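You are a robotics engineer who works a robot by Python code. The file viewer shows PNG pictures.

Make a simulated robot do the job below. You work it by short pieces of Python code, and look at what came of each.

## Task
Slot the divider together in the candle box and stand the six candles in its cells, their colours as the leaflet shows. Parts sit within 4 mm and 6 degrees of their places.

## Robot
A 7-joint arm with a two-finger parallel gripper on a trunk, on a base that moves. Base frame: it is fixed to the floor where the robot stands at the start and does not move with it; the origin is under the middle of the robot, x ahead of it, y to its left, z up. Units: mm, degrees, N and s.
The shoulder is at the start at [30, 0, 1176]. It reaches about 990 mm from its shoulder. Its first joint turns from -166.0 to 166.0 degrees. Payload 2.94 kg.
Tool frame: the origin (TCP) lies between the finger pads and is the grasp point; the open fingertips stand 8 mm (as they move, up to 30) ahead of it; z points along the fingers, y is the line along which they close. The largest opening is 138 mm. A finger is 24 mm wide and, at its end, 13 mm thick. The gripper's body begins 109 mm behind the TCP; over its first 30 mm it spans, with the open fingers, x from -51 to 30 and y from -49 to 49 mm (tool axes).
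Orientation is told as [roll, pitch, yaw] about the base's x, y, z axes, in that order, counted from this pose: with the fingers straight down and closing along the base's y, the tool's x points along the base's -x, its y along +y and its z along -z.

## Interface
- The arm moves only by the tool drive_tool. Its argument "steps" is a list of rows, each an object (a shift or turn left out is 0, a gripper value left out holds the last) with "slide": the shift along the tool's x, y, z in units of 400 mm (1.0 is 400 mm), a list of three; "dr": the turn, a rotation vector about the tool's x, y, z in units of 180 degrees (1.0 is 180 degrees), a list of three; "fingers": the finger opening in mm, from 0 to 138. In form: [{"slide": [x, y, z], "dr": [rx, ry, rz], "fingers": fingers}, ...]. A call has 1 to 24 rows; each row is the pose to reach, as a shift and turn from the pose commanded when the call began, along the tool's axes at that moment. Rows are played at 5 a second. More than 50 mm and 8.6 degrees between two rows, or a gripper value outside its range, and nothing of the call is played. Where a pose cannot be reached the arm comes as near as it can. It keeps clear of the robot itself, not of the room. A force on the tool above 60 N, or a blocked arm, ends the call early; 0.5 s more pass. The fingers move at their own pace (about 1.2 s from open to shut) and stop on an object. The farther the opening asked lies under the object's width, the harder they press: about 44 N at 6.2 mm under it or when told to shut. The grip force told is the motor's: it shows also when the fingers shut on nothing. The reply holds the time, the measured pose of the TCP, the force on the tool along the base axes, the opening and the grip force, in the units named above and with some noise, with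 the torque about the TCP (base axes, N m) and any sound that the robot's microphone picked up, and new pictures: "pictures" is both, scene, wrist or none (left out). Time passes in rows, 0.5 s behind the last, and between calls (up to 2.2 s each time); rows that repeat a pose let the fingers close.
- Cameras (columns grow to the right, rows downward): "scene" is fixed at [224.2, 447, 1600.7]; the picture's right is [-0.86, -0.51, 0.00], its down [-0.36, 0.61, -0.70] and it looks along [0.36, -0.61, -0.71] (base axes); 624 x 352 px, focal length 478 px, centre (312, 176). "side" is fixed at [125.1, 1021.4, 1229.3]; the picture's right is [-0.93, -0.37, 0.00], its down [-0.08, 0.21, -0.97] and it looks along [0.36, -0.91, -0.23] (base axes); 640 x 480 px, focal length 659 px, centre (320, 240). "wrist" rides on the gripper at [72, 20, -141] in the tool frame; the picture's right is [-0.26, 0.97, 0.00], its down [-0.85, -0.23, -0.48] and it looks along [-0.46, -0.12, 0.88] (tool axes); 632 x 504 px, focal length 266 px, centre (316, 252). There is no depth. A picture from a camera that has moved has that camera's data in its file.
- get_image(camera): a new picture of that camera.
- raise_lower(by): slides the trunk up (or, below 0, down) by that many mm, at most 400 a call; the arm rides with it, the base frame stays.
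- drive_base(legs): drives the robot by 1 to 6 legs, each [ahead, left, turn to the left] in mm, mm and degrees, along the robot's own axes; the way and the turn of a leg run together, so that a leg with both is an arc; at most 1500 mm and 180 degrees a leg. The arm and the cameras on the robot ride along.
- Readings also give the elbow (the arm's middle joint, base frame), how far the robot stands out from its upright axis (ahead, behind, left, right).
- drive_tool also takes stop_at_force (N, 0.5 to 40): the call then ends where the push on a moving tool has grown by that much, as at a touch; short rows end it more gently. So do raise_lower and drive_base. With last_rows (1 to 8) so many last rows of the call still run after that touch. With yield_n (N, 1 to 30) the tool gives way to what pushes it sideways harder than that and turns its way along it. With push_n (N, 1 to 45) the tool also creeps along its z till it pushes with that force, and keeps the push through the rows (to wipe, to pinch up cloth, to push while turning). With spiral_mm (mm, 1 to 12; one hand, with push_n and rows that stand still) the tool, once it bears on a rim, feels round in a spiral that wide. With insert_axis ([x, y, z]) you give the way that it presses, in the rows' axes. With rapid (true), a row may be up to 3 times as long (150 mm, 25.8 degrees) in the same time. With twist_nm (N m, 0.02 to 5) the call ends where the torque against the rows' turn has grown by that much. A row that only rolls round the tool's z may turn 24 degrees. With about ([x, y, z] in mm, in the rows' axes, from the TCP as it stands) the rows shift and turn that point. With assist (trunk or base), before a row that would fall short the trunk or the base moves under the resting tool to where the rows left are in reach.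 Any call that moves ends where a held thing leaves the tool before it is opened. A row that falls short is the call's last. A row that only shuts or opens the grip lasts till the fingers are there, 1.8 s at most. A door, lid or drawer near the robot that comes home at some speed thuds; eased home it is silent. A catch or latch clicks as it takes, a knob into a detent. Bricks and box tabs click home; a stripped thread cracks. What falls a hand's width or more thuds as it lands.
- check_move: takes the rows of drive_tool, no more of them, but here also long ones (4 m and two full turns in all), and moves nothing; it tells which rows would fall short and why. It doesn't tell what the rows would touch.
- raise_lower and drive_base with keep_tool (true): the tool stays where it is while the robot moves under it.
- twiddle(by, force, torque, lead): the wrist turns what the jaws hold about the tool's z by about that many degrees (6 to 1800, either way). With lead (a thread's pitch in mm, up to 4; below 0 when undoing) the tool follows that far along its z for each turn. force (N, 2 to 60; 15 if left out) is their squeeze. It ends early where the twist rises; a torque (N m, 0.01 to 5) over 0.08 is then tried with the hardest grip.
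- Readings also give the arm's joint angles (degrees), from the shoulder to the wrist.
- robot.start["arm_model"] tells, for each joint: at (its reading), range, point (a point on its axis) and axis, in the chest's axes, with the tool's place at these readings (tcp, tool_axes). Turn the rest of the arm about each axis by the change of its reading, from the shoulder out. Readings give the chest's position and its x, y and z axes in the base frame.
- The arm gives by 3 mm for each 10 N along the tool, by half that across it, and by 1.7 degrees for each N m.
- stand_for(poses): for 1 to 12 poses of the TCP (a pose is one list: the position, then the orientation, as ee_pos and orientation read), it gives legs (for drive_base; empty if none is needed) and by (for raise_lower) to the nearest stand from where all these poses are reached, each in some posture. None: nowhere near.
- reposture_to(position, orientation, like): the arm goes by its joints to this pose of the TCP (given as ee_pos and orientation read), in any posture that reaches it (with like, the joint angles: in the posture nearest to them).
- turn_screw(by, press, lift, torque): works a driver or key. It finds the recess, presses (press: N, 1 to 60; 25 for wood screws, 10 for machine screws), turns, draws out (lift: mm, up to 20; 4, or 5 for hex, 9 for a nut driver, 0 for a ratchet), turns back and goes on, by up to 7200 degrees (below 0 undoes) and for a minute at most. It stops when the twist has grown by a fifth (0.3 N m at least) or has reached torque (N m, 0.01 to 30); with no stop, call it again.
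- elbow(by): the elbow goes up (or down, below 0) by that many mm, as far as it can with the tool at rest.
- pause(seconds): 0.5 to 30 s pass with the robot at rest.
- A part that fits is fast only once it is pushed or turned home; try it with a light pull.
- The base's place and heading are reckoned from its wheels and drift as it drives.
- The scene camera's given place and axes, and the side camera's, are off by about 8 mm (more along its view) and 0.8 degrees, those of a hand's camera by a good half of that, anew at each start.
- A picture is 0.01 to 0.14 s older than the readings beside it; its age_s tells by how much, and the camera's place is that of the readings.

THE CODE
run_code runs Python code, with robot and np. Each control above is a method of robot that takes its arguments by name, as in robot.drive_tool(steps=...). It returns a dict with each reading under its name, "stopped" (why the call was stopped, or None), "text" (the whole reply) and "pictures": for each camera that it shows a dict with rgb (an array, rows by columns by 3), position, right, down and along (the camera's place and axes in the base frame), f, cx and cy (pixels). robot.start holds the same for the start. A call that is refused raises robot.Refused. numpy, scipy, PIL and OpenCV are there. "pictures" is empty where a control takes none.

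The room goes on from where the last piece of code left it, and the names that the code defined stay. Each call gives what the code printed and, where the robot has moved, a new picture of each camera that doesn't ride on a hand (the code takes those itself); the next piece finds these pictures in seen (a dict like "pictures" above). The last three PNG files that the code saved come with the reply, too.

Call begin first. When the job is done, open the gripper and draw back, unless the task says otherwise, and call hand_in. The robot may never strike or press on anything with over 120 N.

Request:
begin()

```text
The code runs in /workdir/runs/start0.
clock: 0.0
ee_pos: [213.0, -267.1, 1088.8]
orientation: [0.0, 0.0, 0.0]
wrist_force: [0.4, 0.3, 1.1]
moment: [0.0, -0.03, -0.01]
finger_gap: 138.0
finger_force: 0.0
joint angles: [15.4, -2.9, -39.1, 127.9, -2.3, 54.4, -53.1]
elbow: [30.4, -25.2, 1536.9]
trunk travel left (down, up): [-396.0, 58.0]
robot x, y, heading: [2.2, 0.9, -0.1]
stands out: [283.0, 283.0, 283.0, 360.0]
chest position: [0.4, -0.0, 1175.1]
chest axes: [[1.0, 0.0, 0.0], [0.0, 1.0, 0.0], [0.0, 0.0, 1.0]]
at 0 s; pictures: scene, side
```

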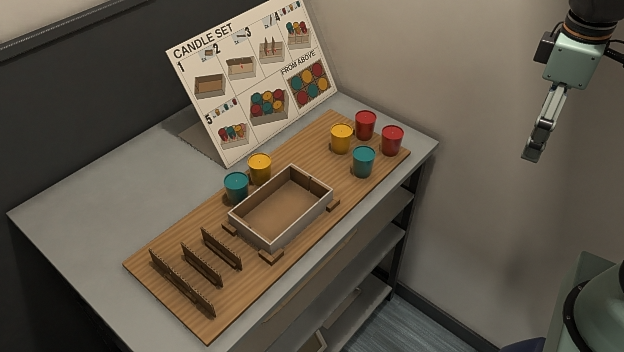

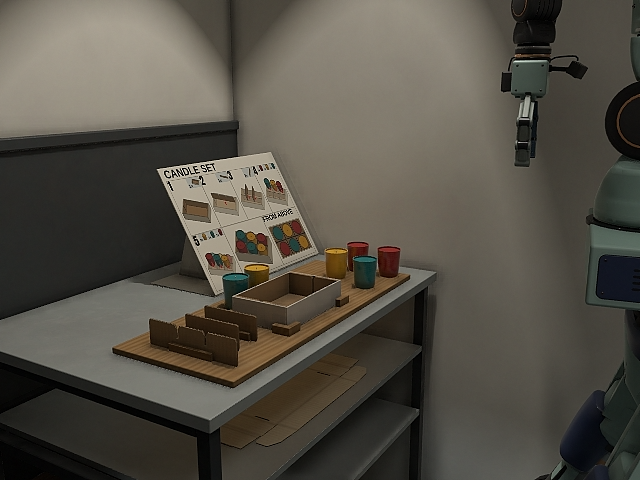

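```python
import numpy as np, cv2
from PIL import Image
s=robot.start
for k,v in s.items():
    if k not in('pictures',): print(k, v)
for k,p in s['pictures'].items():
    print(k,{a:(b if a!='rgb' else b.shape) for a,b in p.items()})
    Image.fromarray(p['rgb']).resize((p['rgb'].shape[1]*3,p['rgb'].shape[0]*3),Image.LANCZOS).save(k+'_big.png')
r=robot.get_image(camera='wrist')
print(r['text'])
p=r['pictures']['wrist']
print({a:(b if a!='rgb' else b.shape) for a,b in p.items()})
Image.fromarray(p['rgb']).save('w.png')
```

```text
stopped None
text clock: 0.0
ee_pos: [213.0, -267.1, 1088.8]
orientation: [0.0, 0.0, 0.0]
wrist_force: [0.4, 0.3, 1.1]
moment: [0.0, -0.03, -0.01]
finger_gap: 138.0
finger_force: 0.0
joint angles: [15.4, -2.9, -39.1, 127.9, -2.3, 54.4, -53.1]
elbow: [30.4, -25.2, 1536.9]
trunk travel left (down, up): [-396.0, 58.0]
robot x, y, heading: [2.2, 0.9, -0.1]
stands out: [283.0, 283.0, 283.0, 360.0]
chest position: [0.4, -0.0, 1175.1]
chest axes: [[1.0, 0.0, 0.0], [0.0, 1.0, 0.0], [0.0, 0.0, 1.0]]
clock 0.0
ee_pos [213.0, -267.1, 1088.8]
orientation [0.0, 0.0, 0.0]
wrist_force [0.4, 0.3, 1.1]
moment [0.0, -0.03, -0.01]
finger_gap 138.0
finger_force 0.0
joint angles [15.4, -2.9, -39.1, 127.9, -2.3, 54.4, -53.1]
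elbow [30.4, -25.2, 1536.9]
trunk travel left (down, up) [-396.0, 58.0]
robot x, y, heading [2.2, 0.9, -0.1]
stands out [283.0, 283.0, 283.0, 360.0]
chest position [0.4, -0.0, 1175.1]
chest axes [[1.0, 0.0, 0.0], [0.0, 1.0, 0.0], [0.0, 0.0, 1.0]]
arm_model {'at': [15.41, -2.94, -39.08, 127.88, -2.28, 54.43, -53.14], 'range': [[-164.0, 164.0], [-84.0, 118.0], [-147.0, 147.0], [2.0, 147.0], [-164.0, 164.0], [-115.0, 115.0], [-172.0, 172.0]], 'point': [[30.0, 0.0, -140.0], [30.0, 0.0, 0.0], [24.7, 1.5, 107.9], [32.0, -22.9, 360.9], [97.5, -112.5, 323.5], [213.6, -267.4, 185.1], [213.6, -267.4, 115.1]], 'axis': [[0.0, 0.0, -1.0], [0.2658, 0.964, 0.0], [-0.0495, 0.0136, 0.9987], [0.8133, 0.5809, 0.0324], [0.488, -0.6508, -0.5817], [0.8001, 0.5999, 0.0], [0.0, 0.0, -1.0]], 'slides': [False, False, False, False, False, False, False], 'tcp': [213.6, -267.4, -86.9], 'tool_axes': [[-1.0, 0.0, 0.0], [0.0, 1.0, 0.0], [0.0, 0.0, -1.0]]}
scene {'position': array([ 224.2,  447. , 1600.7]), 'right': array([-0.8624, -0.5062,  0.    ]), 'down': array([-0.3606,  0.6143, -0.7019]), 'along': array([ 0.3553, -0.6053, -0.7123]), 'f': 477.9, 'cx': 312.0, 'cy': 176.0, 'age_s': 0.078, 'rgb': (352, 624, 3)}
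wrist {'position': array([ 140.1, -248.3, 1229.4]), 'right': array([ 2.599e-01,  9.657e-01, -7.000e-04]), 'down': array([ 0.8499, -0.2284,  0.4749]), 'along': array([ 0.4584, -0.1241, -0.8801]), 'f': 265.5, 'cx': 316.0, 'cy': 252.0, 'age_s': 0.031, 'rgb': (504, 632, 3)}
side {'position': array([ 125.1, 1021.4, 1229.3]), 'right': array([-0.93  , -0.3675,  0.    ]), 'down': array([-0.0846,  0.2141, -0.9731]), 'along': array([ 0.3577, -0.905 , -0.2303]), 'f': 659.4, 'cx': 320.0, 'cy': 240.0, 'age_s': 0.059, 'rgb': (480, 640, 3)}
taken
{'position': array([ 140.1, -248.3, 1229.4]), 'right': array([ 2.599e-01,  9.657e-01, -7.000e-04]), 'down': array([ 0.8499, -0.2284,  0.4749]), 'along': array([ 0.4584, -0.1241, -0.8801]), 'f': 265.5, 'cx': 316.0, 'cy': 252.0, 'age_s': 0.031, 'rgb': (504, 632, 3)}
at 0 s; pictures: wrist_big.png, side_big.png, w.png
```

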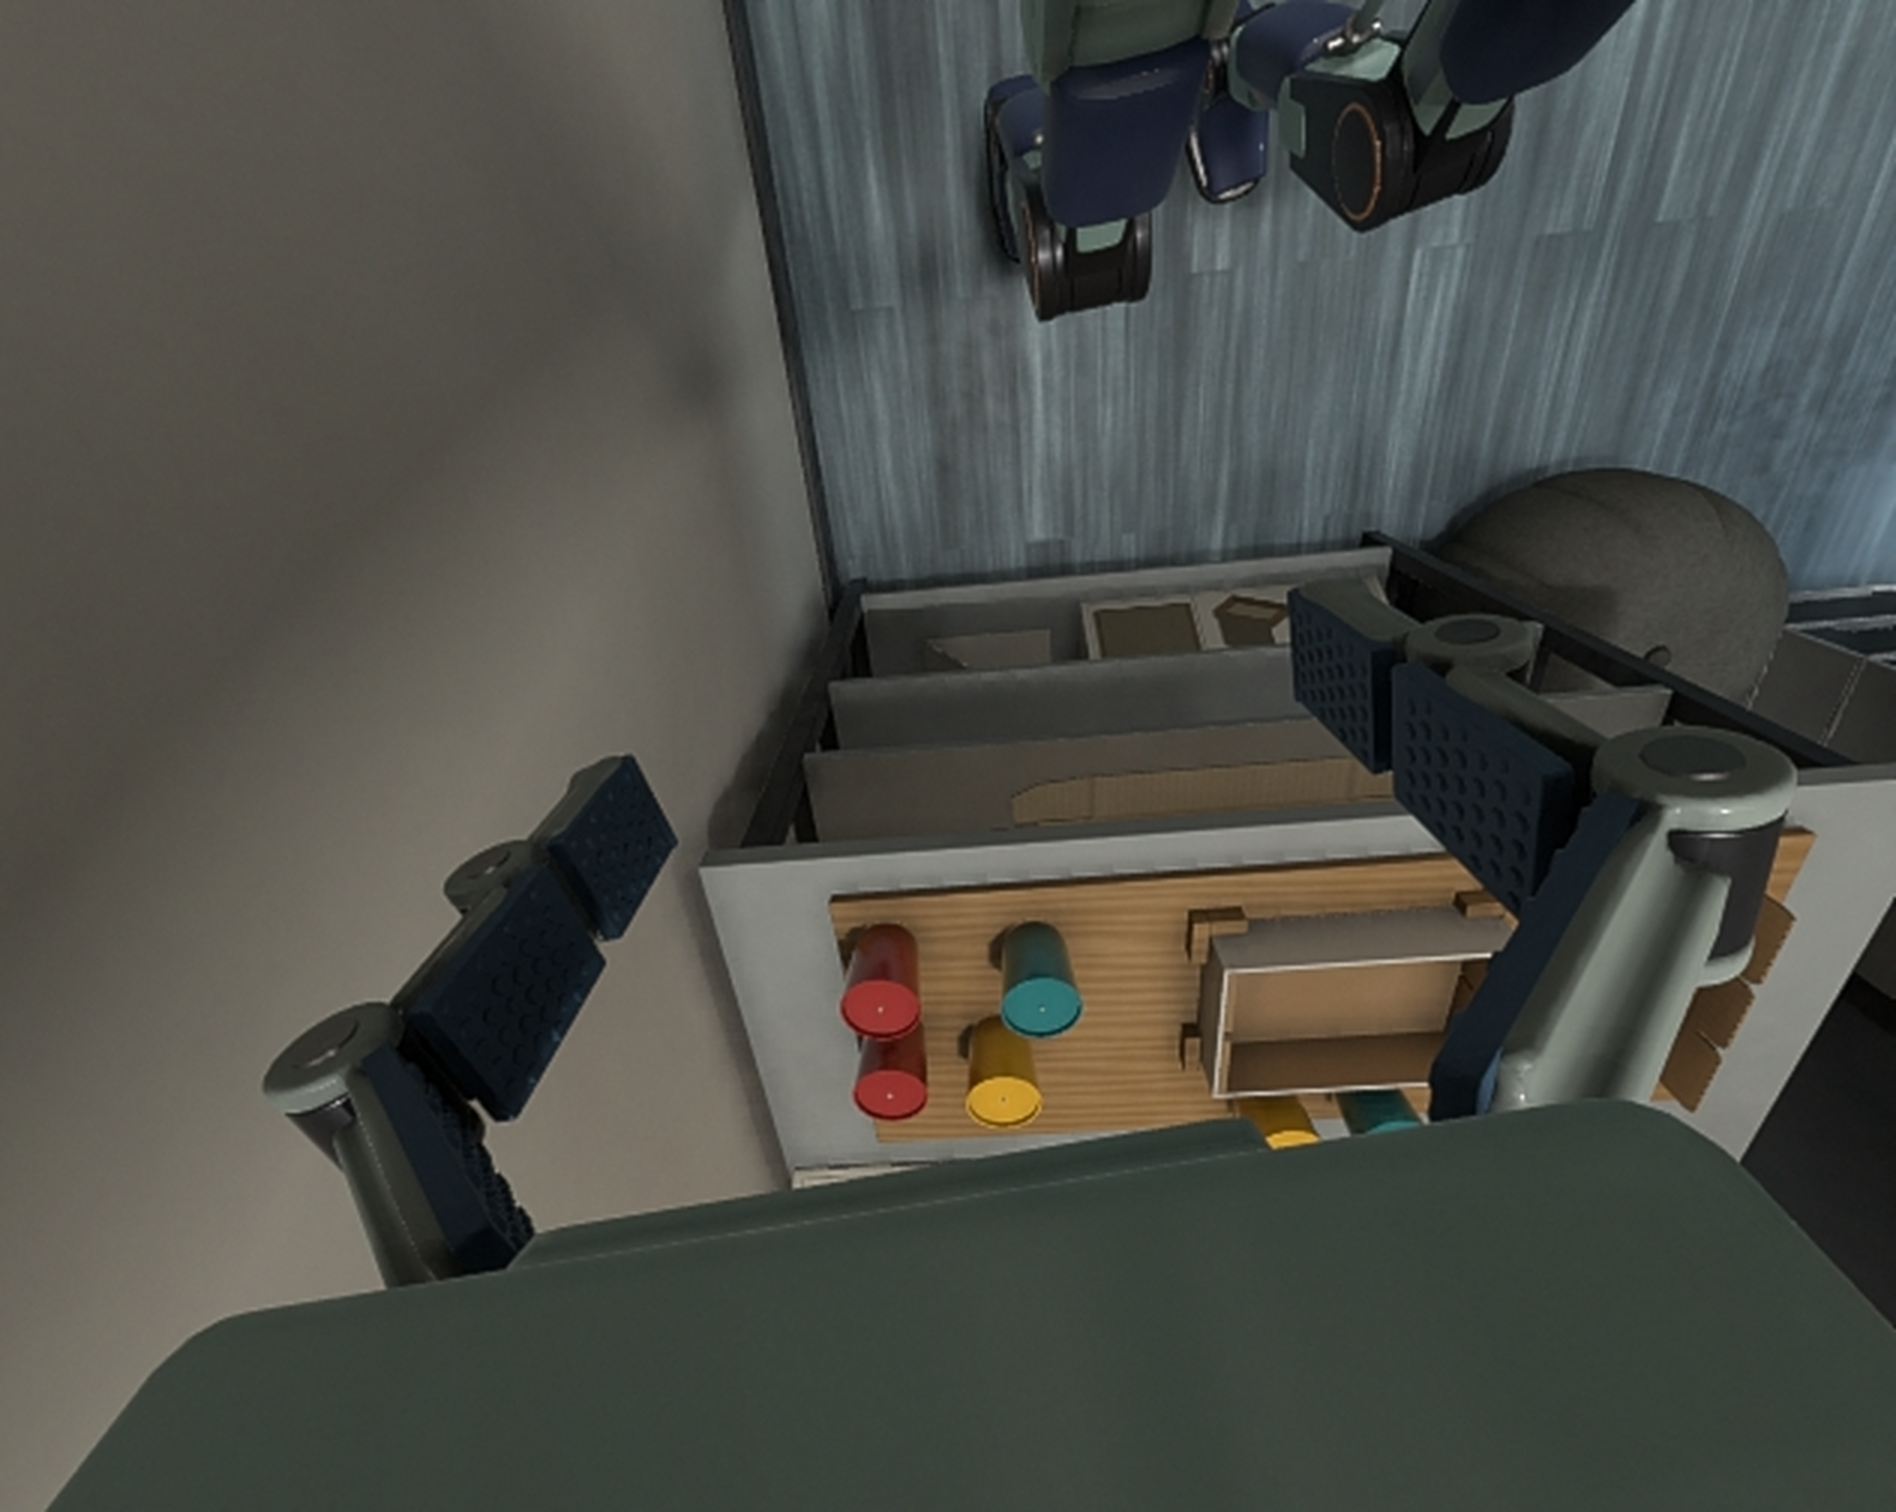

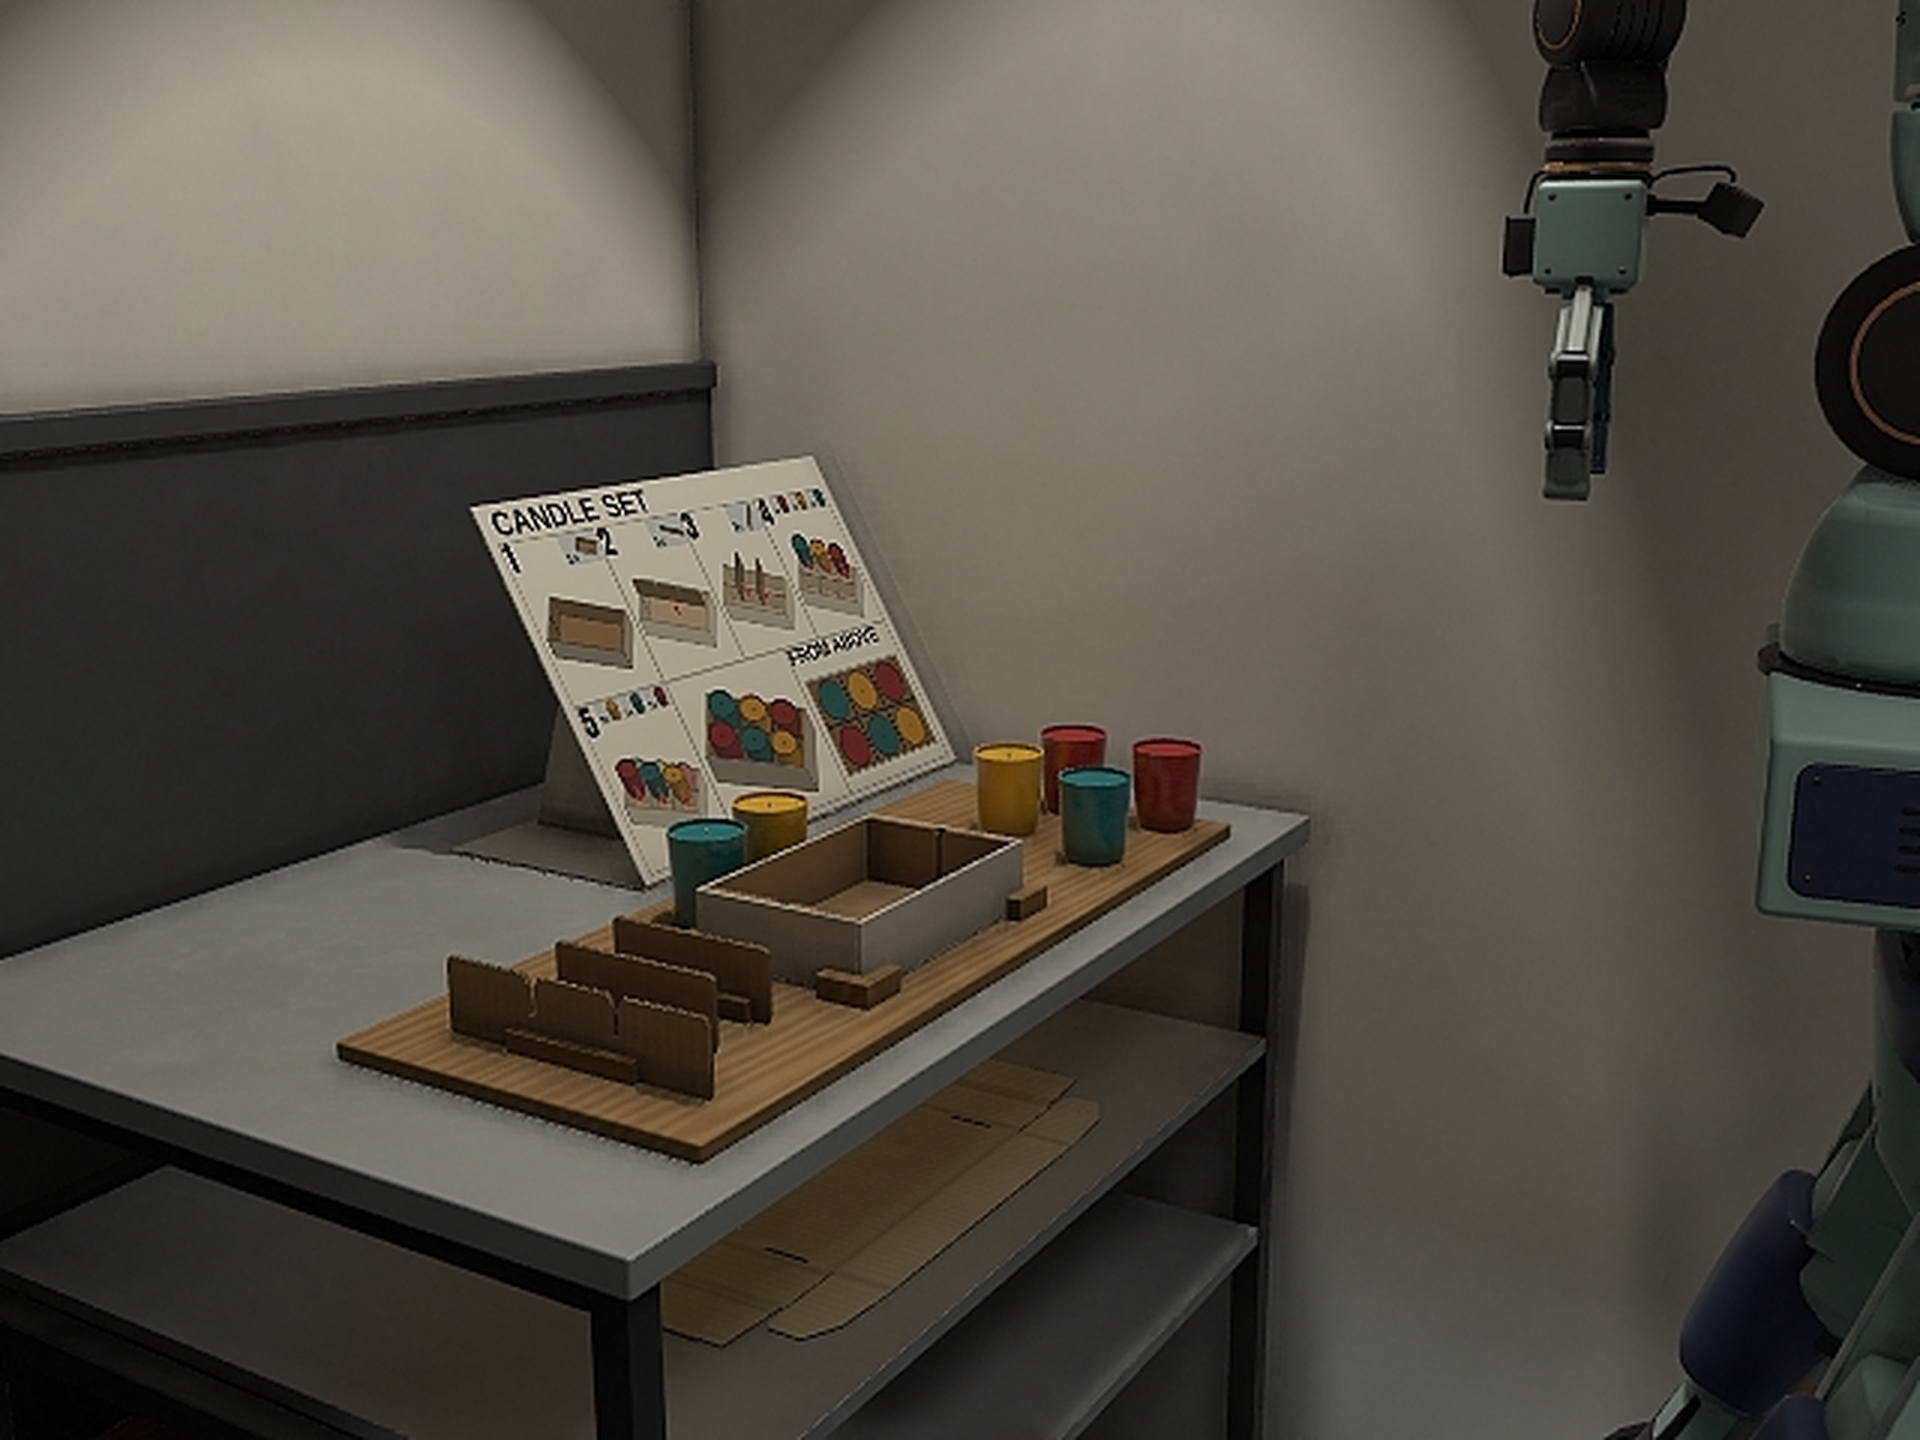

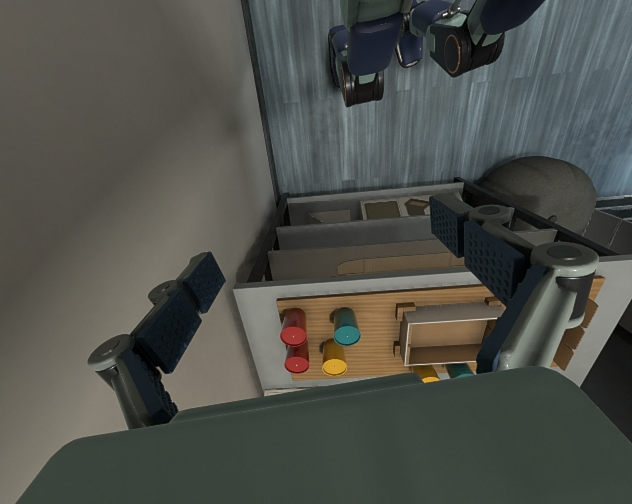

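View /workdir/runs/start0/scene_big.png

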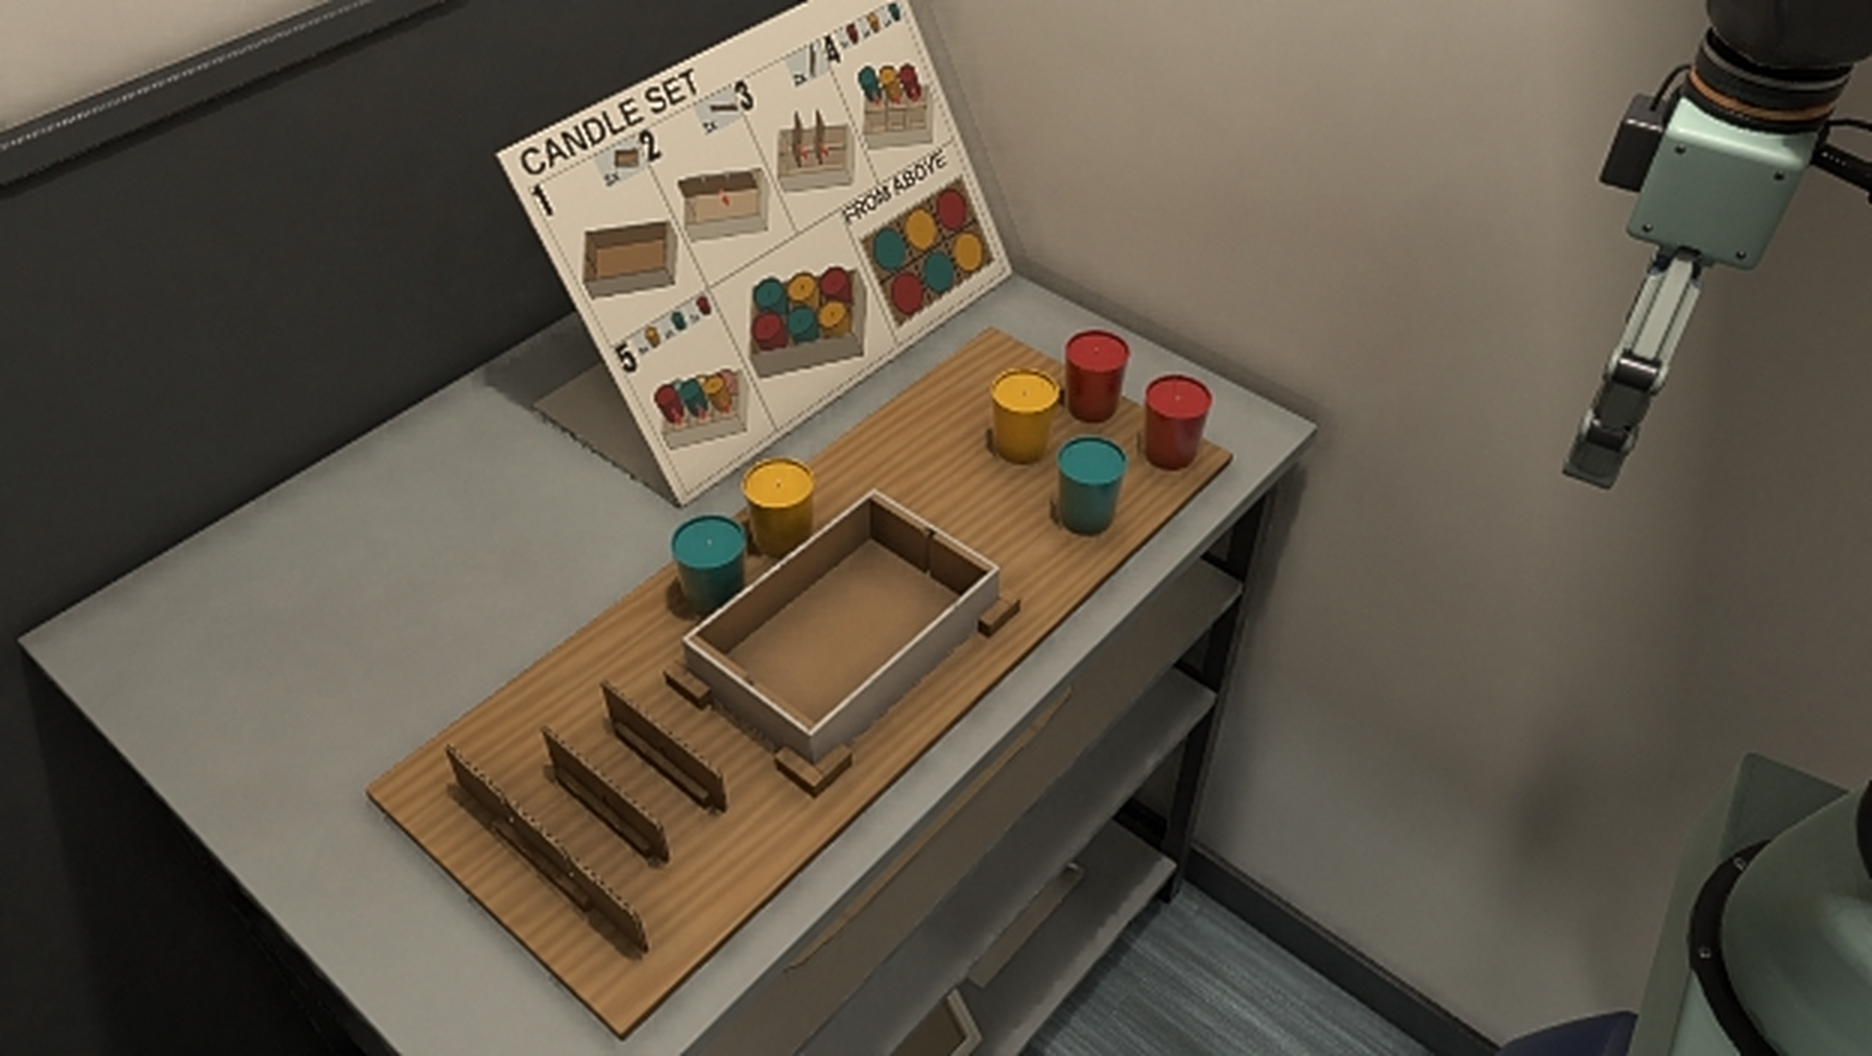

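```python
from scipy.spatial.transform import Rotation as Rot
np.set_printoptions(precision=2,suppress=True,linewidth=150)
def ray(p,u,v):
    d=np.array(p['along'])+np.array(p['right'])*(u-p['cx'])/p['f']+np.array(p['down'])*(v-p['cy'])/p['f']
    return np.array(p['position'],float),d/np.linalg.norm(d)
def proj(p,X):
    d=np.array(X,float)-p['position']
    z=d@p['along']
    return np.stack([p['cx']+p['f']*(d@p['right'])/z,p['cy']+p['f']*(d@p['down'])/z],-1)
def tri(obs):
    A=np.zeros((3,3));b=np.zeros(3);rs=[]
    for p,u,v in obs:
        o,d=ray(p,u,v);M=np.eye(3)-np.outer(d,d);A+=M;b+=M@o;rs.append((o,M))
    X=np.linalg.solve(A,b)
    return X,[round(float(np.linalg.norm(M@(X-o))),1) for o,M in rs]
def onz(p,u,v,z):
    o,d=ray(p,u,v);return o+d*(z-o[2])/d[2]
S0=s['pictures']['scene'];D0=s['pictures']['side'];W0=s['pictures']['wrist']
pts={'A':((874,491),(868,818),(1216,1097)),'B':((998,570),(1022,840),(1224,969)),'C':((811,738),(861,922),None),'D':((684,641),(697,889),None),
'boardFL':((623,1030),(701,1147),(1814,831)),'boardBL':((367,792),(337,1046),None),'boardFR':((1233,454),(1230,823),(831,903)),
'tableFR':((1316,427),(1309,816),(702,866)),
'red1':((1178,396),(1167,744),(880,1009)),'red2':((1097,349),(1074,731),(890,1096)),'y1':((1025,391),(1009,749),(1003,1099)),'t1':((1091,457),(1094,773),(1042,1008)),
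'y2':((778,483),(770,802),None),'t2':((709,541),(707,829),None),
'longB':((449,746),(450,957),None),'longF':((643,912),(710,1018),None),
's1B':((544,729),(558,941),None),'s1F':((663,827),(715,976),None),'s2B':((603,683),(615,917),None),'s2F':((722,776),(769,949),None),
'leafTL':((496,153),(470,508),None),'leafBL':((683,505),(646,888),None),'leafBR':((1013,273),(957,764),None)}
for k,(a,b,c) in pts.items():
    o=[(S0,a[0]/3,a[1]/3),(D0,b[0]/3,b[1]/3)]
    print(k,*tri(o),end=' | ')
    if c: print(*tri(o+[(W0,c[0]/3,c[1]/3)]))
    else: print()
```

```text
A [ 674.41 -211.27  836.98] [7.7, 7.7] | [ 664.4  -193.51  845.24] [10.5, 9.2, 6.5]
B [ 548.51 -181.13  843.79] [6.7, 6.7] | [ 543.79 -173.78  845.7 ] [6.6, 8.8, 6.4]
C [581.3   10.27 843.18] [6.0, 6.0] | 
D [704.87 -15.29 840.38] [6.3, 6.3] | 
boardFL [581.86 211.01 788.74] [3.9, 3.9] | [573.79 219.42 795.62] [7.2, 6.6, 7.1]
boardBL [841.5  166.12 785.08] [5.0, 5.0] | 
boardFR [ 465.11 -434.01  796.38] [8.7, 8.7] | [ 459.72 -419.74  801.15] [9.3, 10.6, 7.1]
tableFR [ 419.58 -513.5   785.85] [8.5, 8.5] | [ 414.62 -498.6   790.57] [9.1, 10.5, 7.3]
red1 [ 509.31 -403.42  862.53] [8.3, 8.3] | [ 504.28 -393.15  864.11] [8.4, 10.5, 8.0]
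red2 [ 592.73 -429.07  859.18] [8.2, 8.2] | [ 585.43 -412.64  863.26] [9.9, 10.0, 8.5]
y1 [ 618.38 -349.87  860.44] [8.2, 8.2] | [ 611.67 -338.    862.28] [9.0, 10.7, 9.3]
t1 [ 537.39 -305.99  860.72] [7.4, 7.4] | [ 531.03 -293.61  863.75] [8.5, 9.8, 8.5]
y2 [ 730.38 -167.08  854.49] [6.6, 6.6] | 
t2 [738.59 -91.37 854.68] [6.6, 6.6] | 
longB [785.88 130.22 834.05] [5.6, 5.6] | 
longF [599.46 162.25 836.67] [6.0, 6.0] | 
s1B [739.92  89.26 836.31] [5.6, 5.6] | 
s1F [624.77 110.24 838.26] [5.8, 5.8] | 
s2B [731.52  39.53 836.2 ] [5.8, 5.8] | 
s2F [615.95  61.26 838.7 ] [6.2, 6.2] | 
leafTL [ 987.53 -197.87 1042.87] [7.0, 7.0] | 
leafBL [ 833.52 -168.83  778.46] [6.6, 6.6] | 
leafBR [ 757.08 -593.45  776.17] [8.7, 8.7] |
at 0 s; pictures: none, as the robot has not moved
```

```python
R0=np.diag([-1.,1,-1])
def ori2R(o): return Rot.from_euler('xyz',o,degrees=True).as_matrix()@R0
def R2ori(R): return Rot.from_matrix(R@R0).as_euler('xyz',degrees=True)
class St: pass
st=St(); st.last=s; st.cp=np.array([213.6,-267.4,1088.6]); st.cR=ori2R([0,0,0]); st.f=138
def upd(r):
    st.last=r
    return r
def meas(r=None):
    r=r or st.last
    return np.array(r['ee_pos'],float),ori2R(r['orientation'])
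def brief(r):
    print('t',r['clock'],'pos',r['ee_pos'],'ori',r['orientation'],'F',r['wrist_force'],'M',r['moment'],'gap',r['finger_gap'],'gf',r['finger_force'],'stop',r['stopped'])
    known=('clock','ee_pos','orientation','wrist_force','moment','finger_gap','finger_force','joint angles','elbow','trunk travel','robot x','stands out','chest ')
    for l in r['text'].split('\n'):
        if not l.startswith(known): print('   >>',l)
def mkrow(p,R,f=None):
    d=st.cR.T@(np.array(p,float)-st.cp)
    rv=Rot.from_matrix(st.cR.T@R).as_rotvec(degrees=True)
    row={'slide':(d/400).tolist(),'dr':(rv/180).tolist()}
    if f is not None: row['fingers']=float(f)
    return row
def play(poses,verbose=True,**kw):
    # poses: list of (p,R,f)
    rows=[mkrow(*q) for q in poses]
    r=upd(robot.drive_tool(steps=rows,**kw))
    if r['stopped']:
        st.cp,st.cR=meas(r)
    else:
        st.cp=np.array(poses[-1][0],float);st.cR=poses[-1][1]
    for q in poses:
        if q[2] is not None: st.f=q[2]
    if verbose or r['stopped']: brief(r)
    return r
def interp(p0,Ra,p1,Rb,step=35,astep=7,ease=True):
    p0=np.array(p0,float);p1=np.array(p1,float)
    rv=Rot.from_matrix(Ra.T@Rb).as_rotvec()
    n=max(1,int(np.ceil(max(np.linalg.norm(p1-p0)/step,np.degrees(np.linalg.norm(rv))/astep)-1e-6)))
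    ts=[(i+1)/n for i in range(n)]
    if ease and n>=2:
        ts=[0.5/n]+[(i+0.5)/n for i in range(1,n)]+[1.0]
    return [(p0+(p1-p0)*t,Ra@Rot.from_rotvec(rv*t).as_matrix()) for t in ts]
def goto(p=None,ori=None,f=None,step=35,astep=7,hold=1,verbose=True,**kw):
    p=st.cp if p is None else np.array(p,float)
    R=st.cR if ori is None else (ori if np.ndim(ori)==2 else ori2R(ori))
    path=[(a,b,f) for a,b in interp(st.cp,st.cR,p,R,step,astep)]
    path+= [path[-1]]*hold
    while path:
        ch,path=path[:24],path[24:]
        r=play(ch,verbose=verbose and not path,**kw)
        if r['stopped']: break
    return r
def chk(p,ori):
    R=ori if np.ndim(ori)==2 else ori2R(ori)
    r=robot.check_move(steps=[mkrow(p,R)]);print(r['text'])
shots={}
def snap(name,cam='wrist',scale=2,save=True):
    r=robot.get_image(camera=cam);p=r['pictures'][cam];p['ee']=meas(); p['cmd']=(st.cp.copy(),st.cR.copy()); p['gap']=st.last['finger_gap']
    shots[name]=p
    if save: Image.fromarray(p['rgb']).resize((p['rgb'].shape[1]*scale,p['rgb'].shape[0]*scale),Image.LANCZOS).save(name+'.png')
    return p
def crop(p,box,scale,name,gamma=1.0):
    if isinstance(p,str): p=shots[p]
    a=p['rgb']
    if gamma!=1: a=(255*(a/255.)**gamma).astype(np.uint8)
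    im=Image.fromarray(a).crop(box);im=im.resize((im.width*scale,im.height*scale),Image.BICUBIC);im.save(name+'.png')
chk([560,-90,1050],[0,0,-10])
r=goto([560,-90,1050],[0,0,-10])
print(r['text'])
snap('a1')
```

```text
every row is in reach
t 3.1 pos [559.6, -90.2, 1050.1] ori [0.2, 0.1, -9.9] F [-0.4, -0.8, -1.1] M [0.02, 0.01, 0.01] gap 138.0 gf 0.1 stop None
   >> joints allow a turn about the tool's z of: [210.0, -210.0]
clock: 3.1
ee_pos: [559.6, -90.2, 1050.1]
orientation: [0.2, 0.1, -9.9]
wrist_force: [-0.4, -0.8, -1.1]
moment: [0.02, 0.01, 0.01]
finger_gap: 138.0
finger_force: 0.1
joint angles: [-4.2, 32.7, -19.7, 88.1, 12.2, 61.4, -8.7]
elbow: [249.9, 4.9, 1463.6]
joints allow a turn about the tool's z of: [210.0, -210.0]
trunk travel left (down, up): [-396.0, 58.0]
robot x, y, heading: [2.2, 0.9, -0.1]
stands out: [613.0, 283.0, 283.0, 283.0]
chest position: [0.3, -0.1, 1175.1]
chest axes: [[1.0, 0.0, 0.0001], [0.0, 1.0, 0.0001], [-0.0001, -0.0001, 1.0]]
at 3 s; pictures: scene, side, a1.png
```

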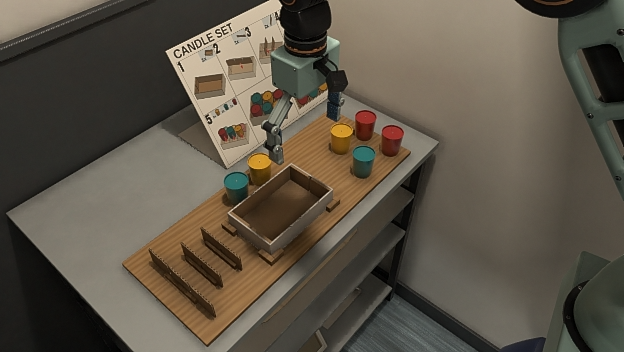

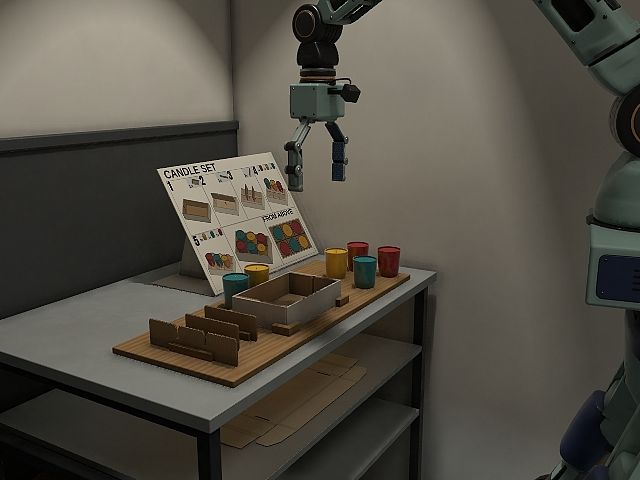

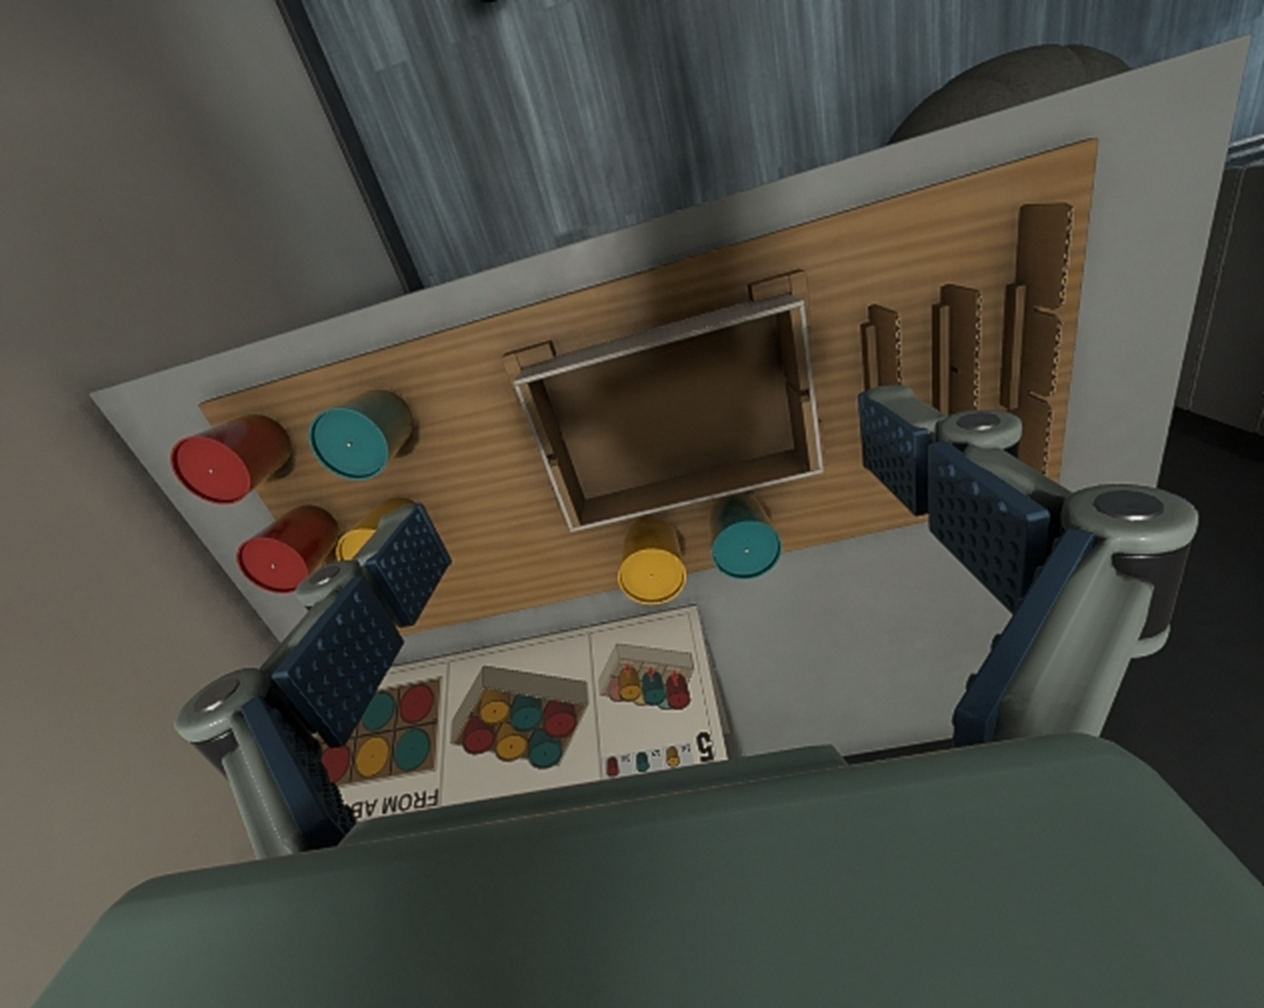

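```python
chk([770,-330,1000],[0,-50,-10])
r=goto([770,-330,1000],[0,-50,-10],hold=2)
p=snap('leaf',save=False)
Image.fromarray(p['rgb'][::-1,::-1]).resize((632*3,504*3),Image.LANCZOS).save('leaf.png')
```

```text
every row is in reach
t 6.1 pos [771.3, -329.6, 998.7] ori [0.2, -50.1, -10.3] F [-0.5, 0.2, 0.1] M [0.01, 0.02, 0.01] gap 138.0 gf 0.0 stop None
   >> mean force: [0.22, -0.38, 0.13]
   >> joints allow a turn about the tool's z of: [260.0, -200.0]
at 6 s; pictures: scene, side, leaf.png
```

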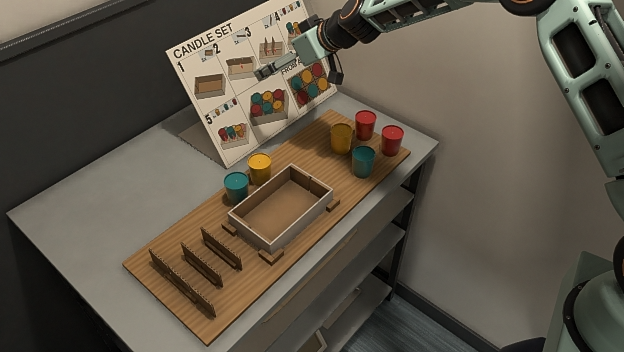

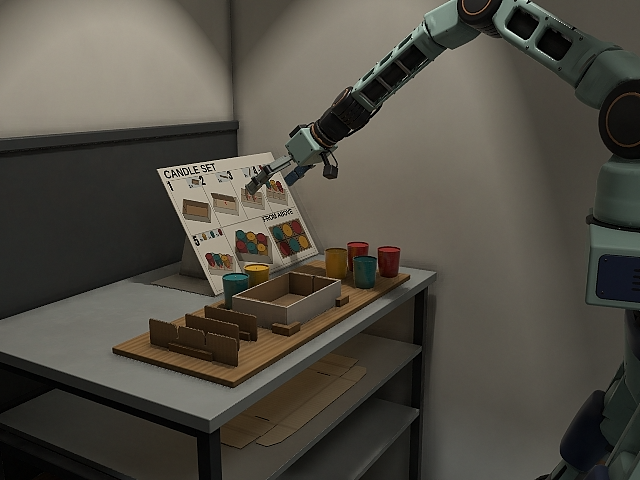

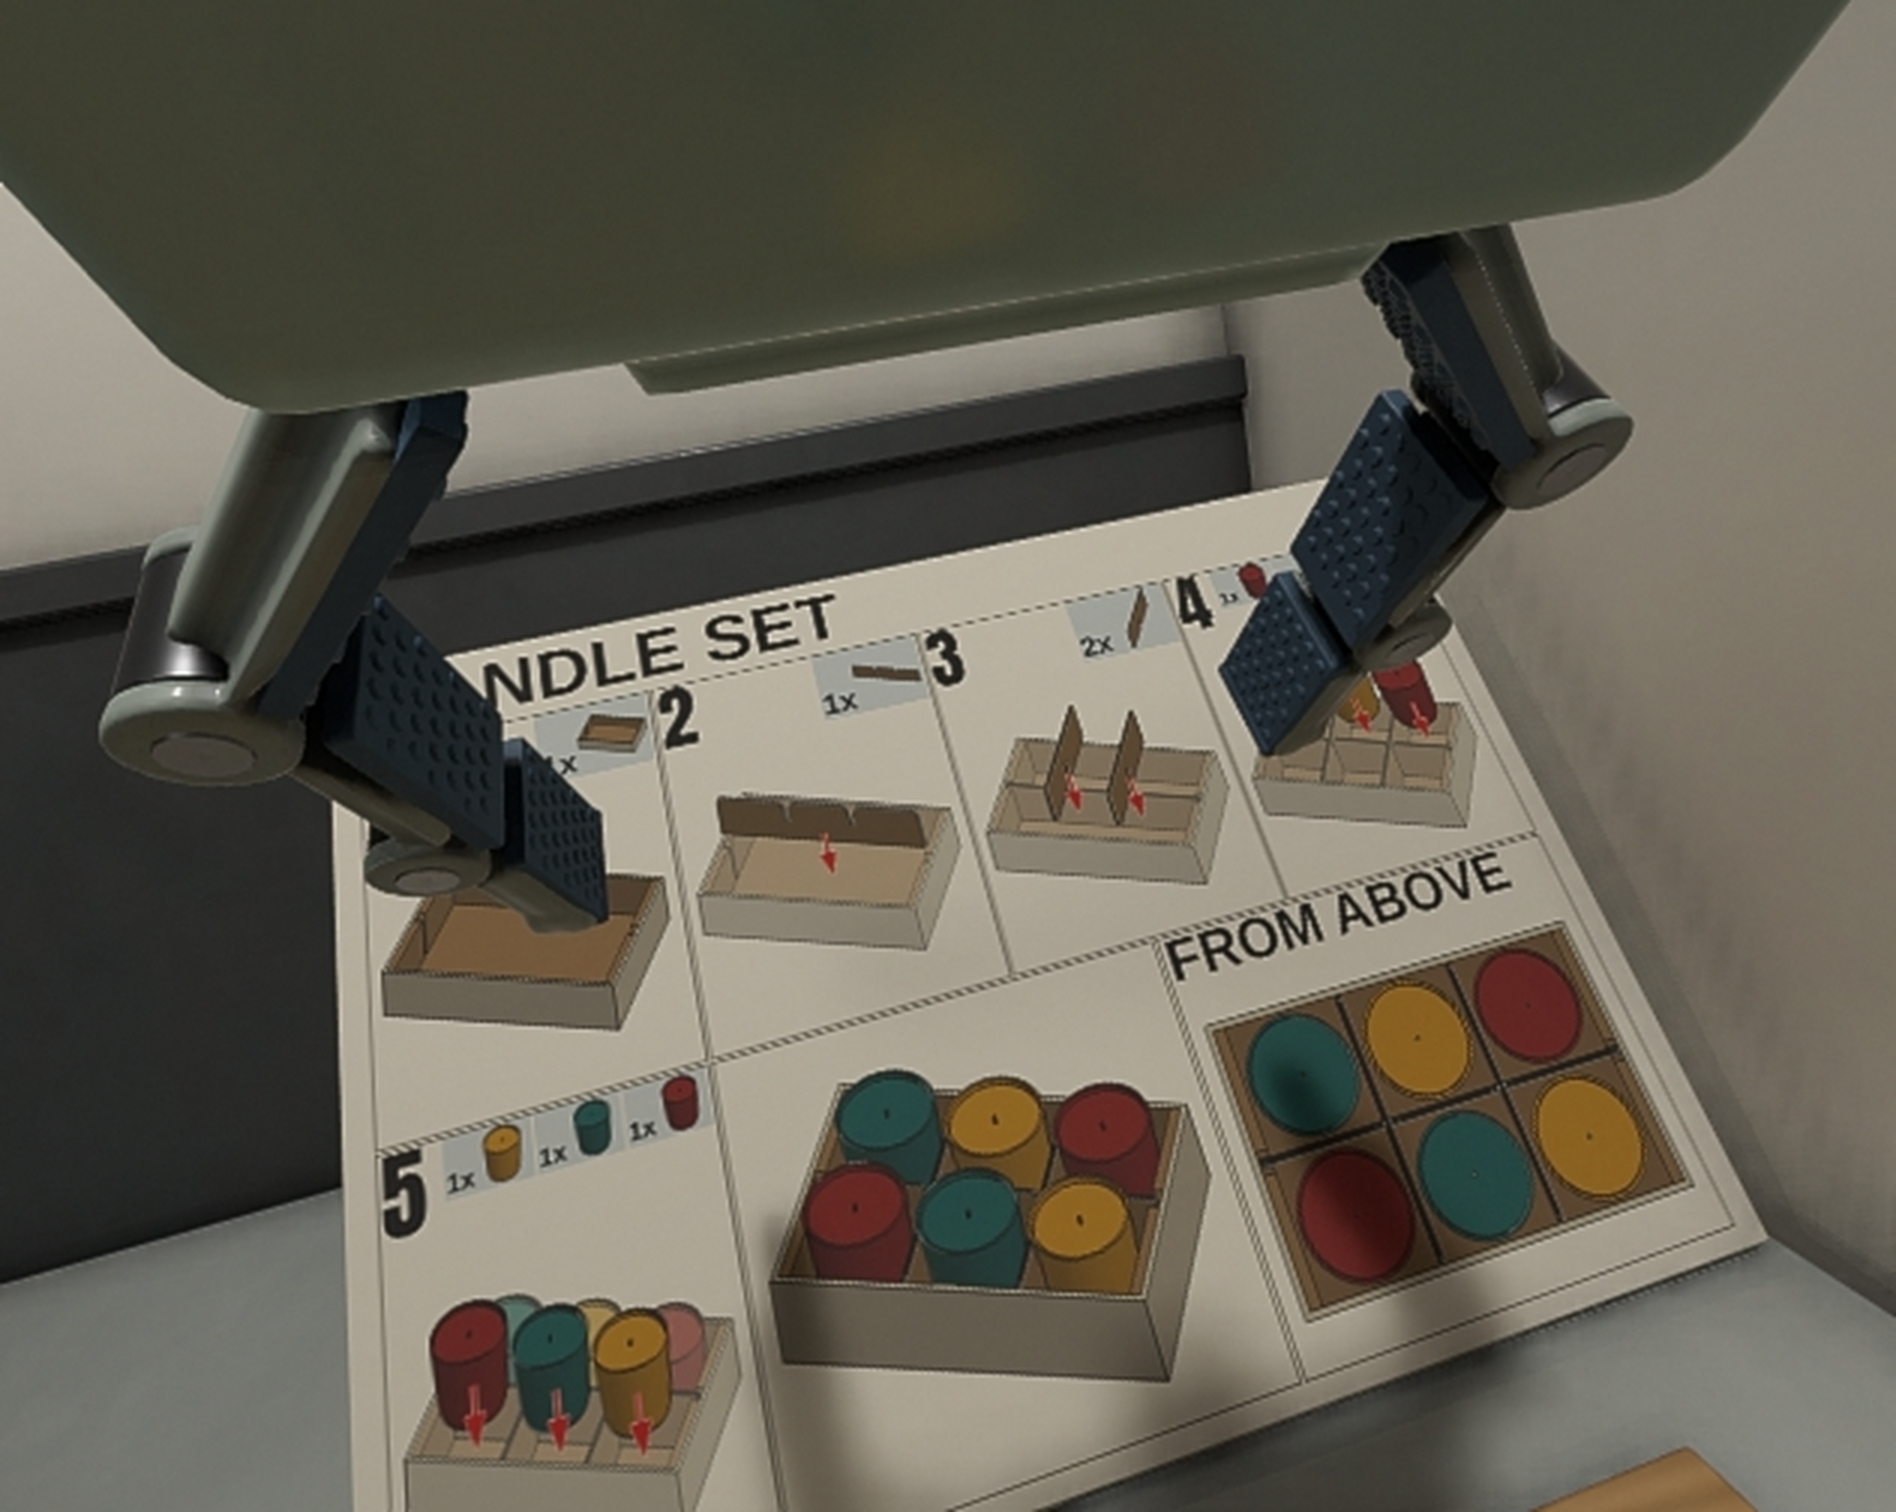

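```python
import time
def snapn(name,n=4,cam='wrist',scale=2,save=True):
    ps=[robot.get_image(camera=cam)['pictures'][cam] for i in range(n)]
    p=dict(ps[0])
    p['rgbf']=np.mean([q['rgb'].astype(np.float32) for q in ps],0)
    p['rgb']=np.clip(p['rgbf']+0.5,0,255).astype(np.uint8)
    for k in('position','right','down','along'): p[k]=np.mean([q[k] for q in ps],0)
    p['sd']=np.std([q['position'] for q in ps],0),np.degrees(np.std([q['along'] for q in ps],0))
    p['ee']=meas(); p['cmd']=(st.cp.copy(),st.cR.copy()); p['gap']=st.last['finger_gap']
    shots[name]=p
    if save: Image.fromarray(p['rgb']).resize((p['rgb'].shape[1]*scale,p['rgb'].shape[0]*scale),Image.LANCZOS).save(name+'.png')
    return p
goto([640,-200,1000],[0,0,-10])
goto([625,-95,900],[0,0,-10],hold=3)
t=time.time()
p=snapn('b1');print(p['sd'],time.time()-t)
r=robot.get_image(camera='wrist');print({k:v for k,v in r.items() if k!='pictures'})
for i in range(4):
    r=upd(robot.pause(seconds=0.5));print(r['ee_pos'],r['orientation'],r['joint angles'],r['clock'], robot.get_image(camera='wrist')['pictures']['wrist']['position'])
```

```text
t 8.3 pos [640.4, -200.1, 1000.3] ori [0.0, -0.4, -10.1] F [0.3, -0.6, -0.3] M [-0.01, 0.0, 0.0] gap 138.0 gf 0.1 stop None
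   >> joints allow a turn about the tool's z of: [200.0, -170.0]
t 10.2 pos [625.8, -95.9, 900.8] ori [0.1, -0.4, -10.1] F [0.8, 0.1, -0.4] M [-0.01, 0.03, 0.0] gap 138.0 gf 0.0 stop None
   >> mean force: [-0.05, 0.0, 0.06]
   >> joints allow a turn about the tool's z of: [200.0, -200.0]
(array([0., 0., 0.]), array([0., 0., 0.])) 3.1954469680786133
{'stopped': None, 'text': 'taken', 'taken': ''}
[625.8, -96.0, 901.0] [0.1, -0.4, -10.1] [-1.4, 54.3, -17.5, 75.9, 18.1, 52.3, -10.3] 10.7 [ 556.5  -63.6 1042.2]
[625.8, -96.0, 901.0] [0.1, -0.4, -10.1] [-1.4, 54.3, -17.5, 75.9, 18.1, 52.3, -10.3] 11.2 [ 556.5  -63.6 1042.2]
[625.8, -96.0, 901.0] [0.1, -0.4, -10.1] [-1.4, 54.3, -17.5, 75.9, 18.1, 52.3, -10.3] 11.7 [ 556.5  -63.6 1042.2]
[625.8, -96.0, 901.0] [0.1, -0.4, -10.1] [-1.4, 54.3, -17.5, 75.9, 18.1, 52.3, -10.3] 12.2 [ 556.5  -63.6 1042.2]
at 12 s; pictures: scene, side, b1.png
```

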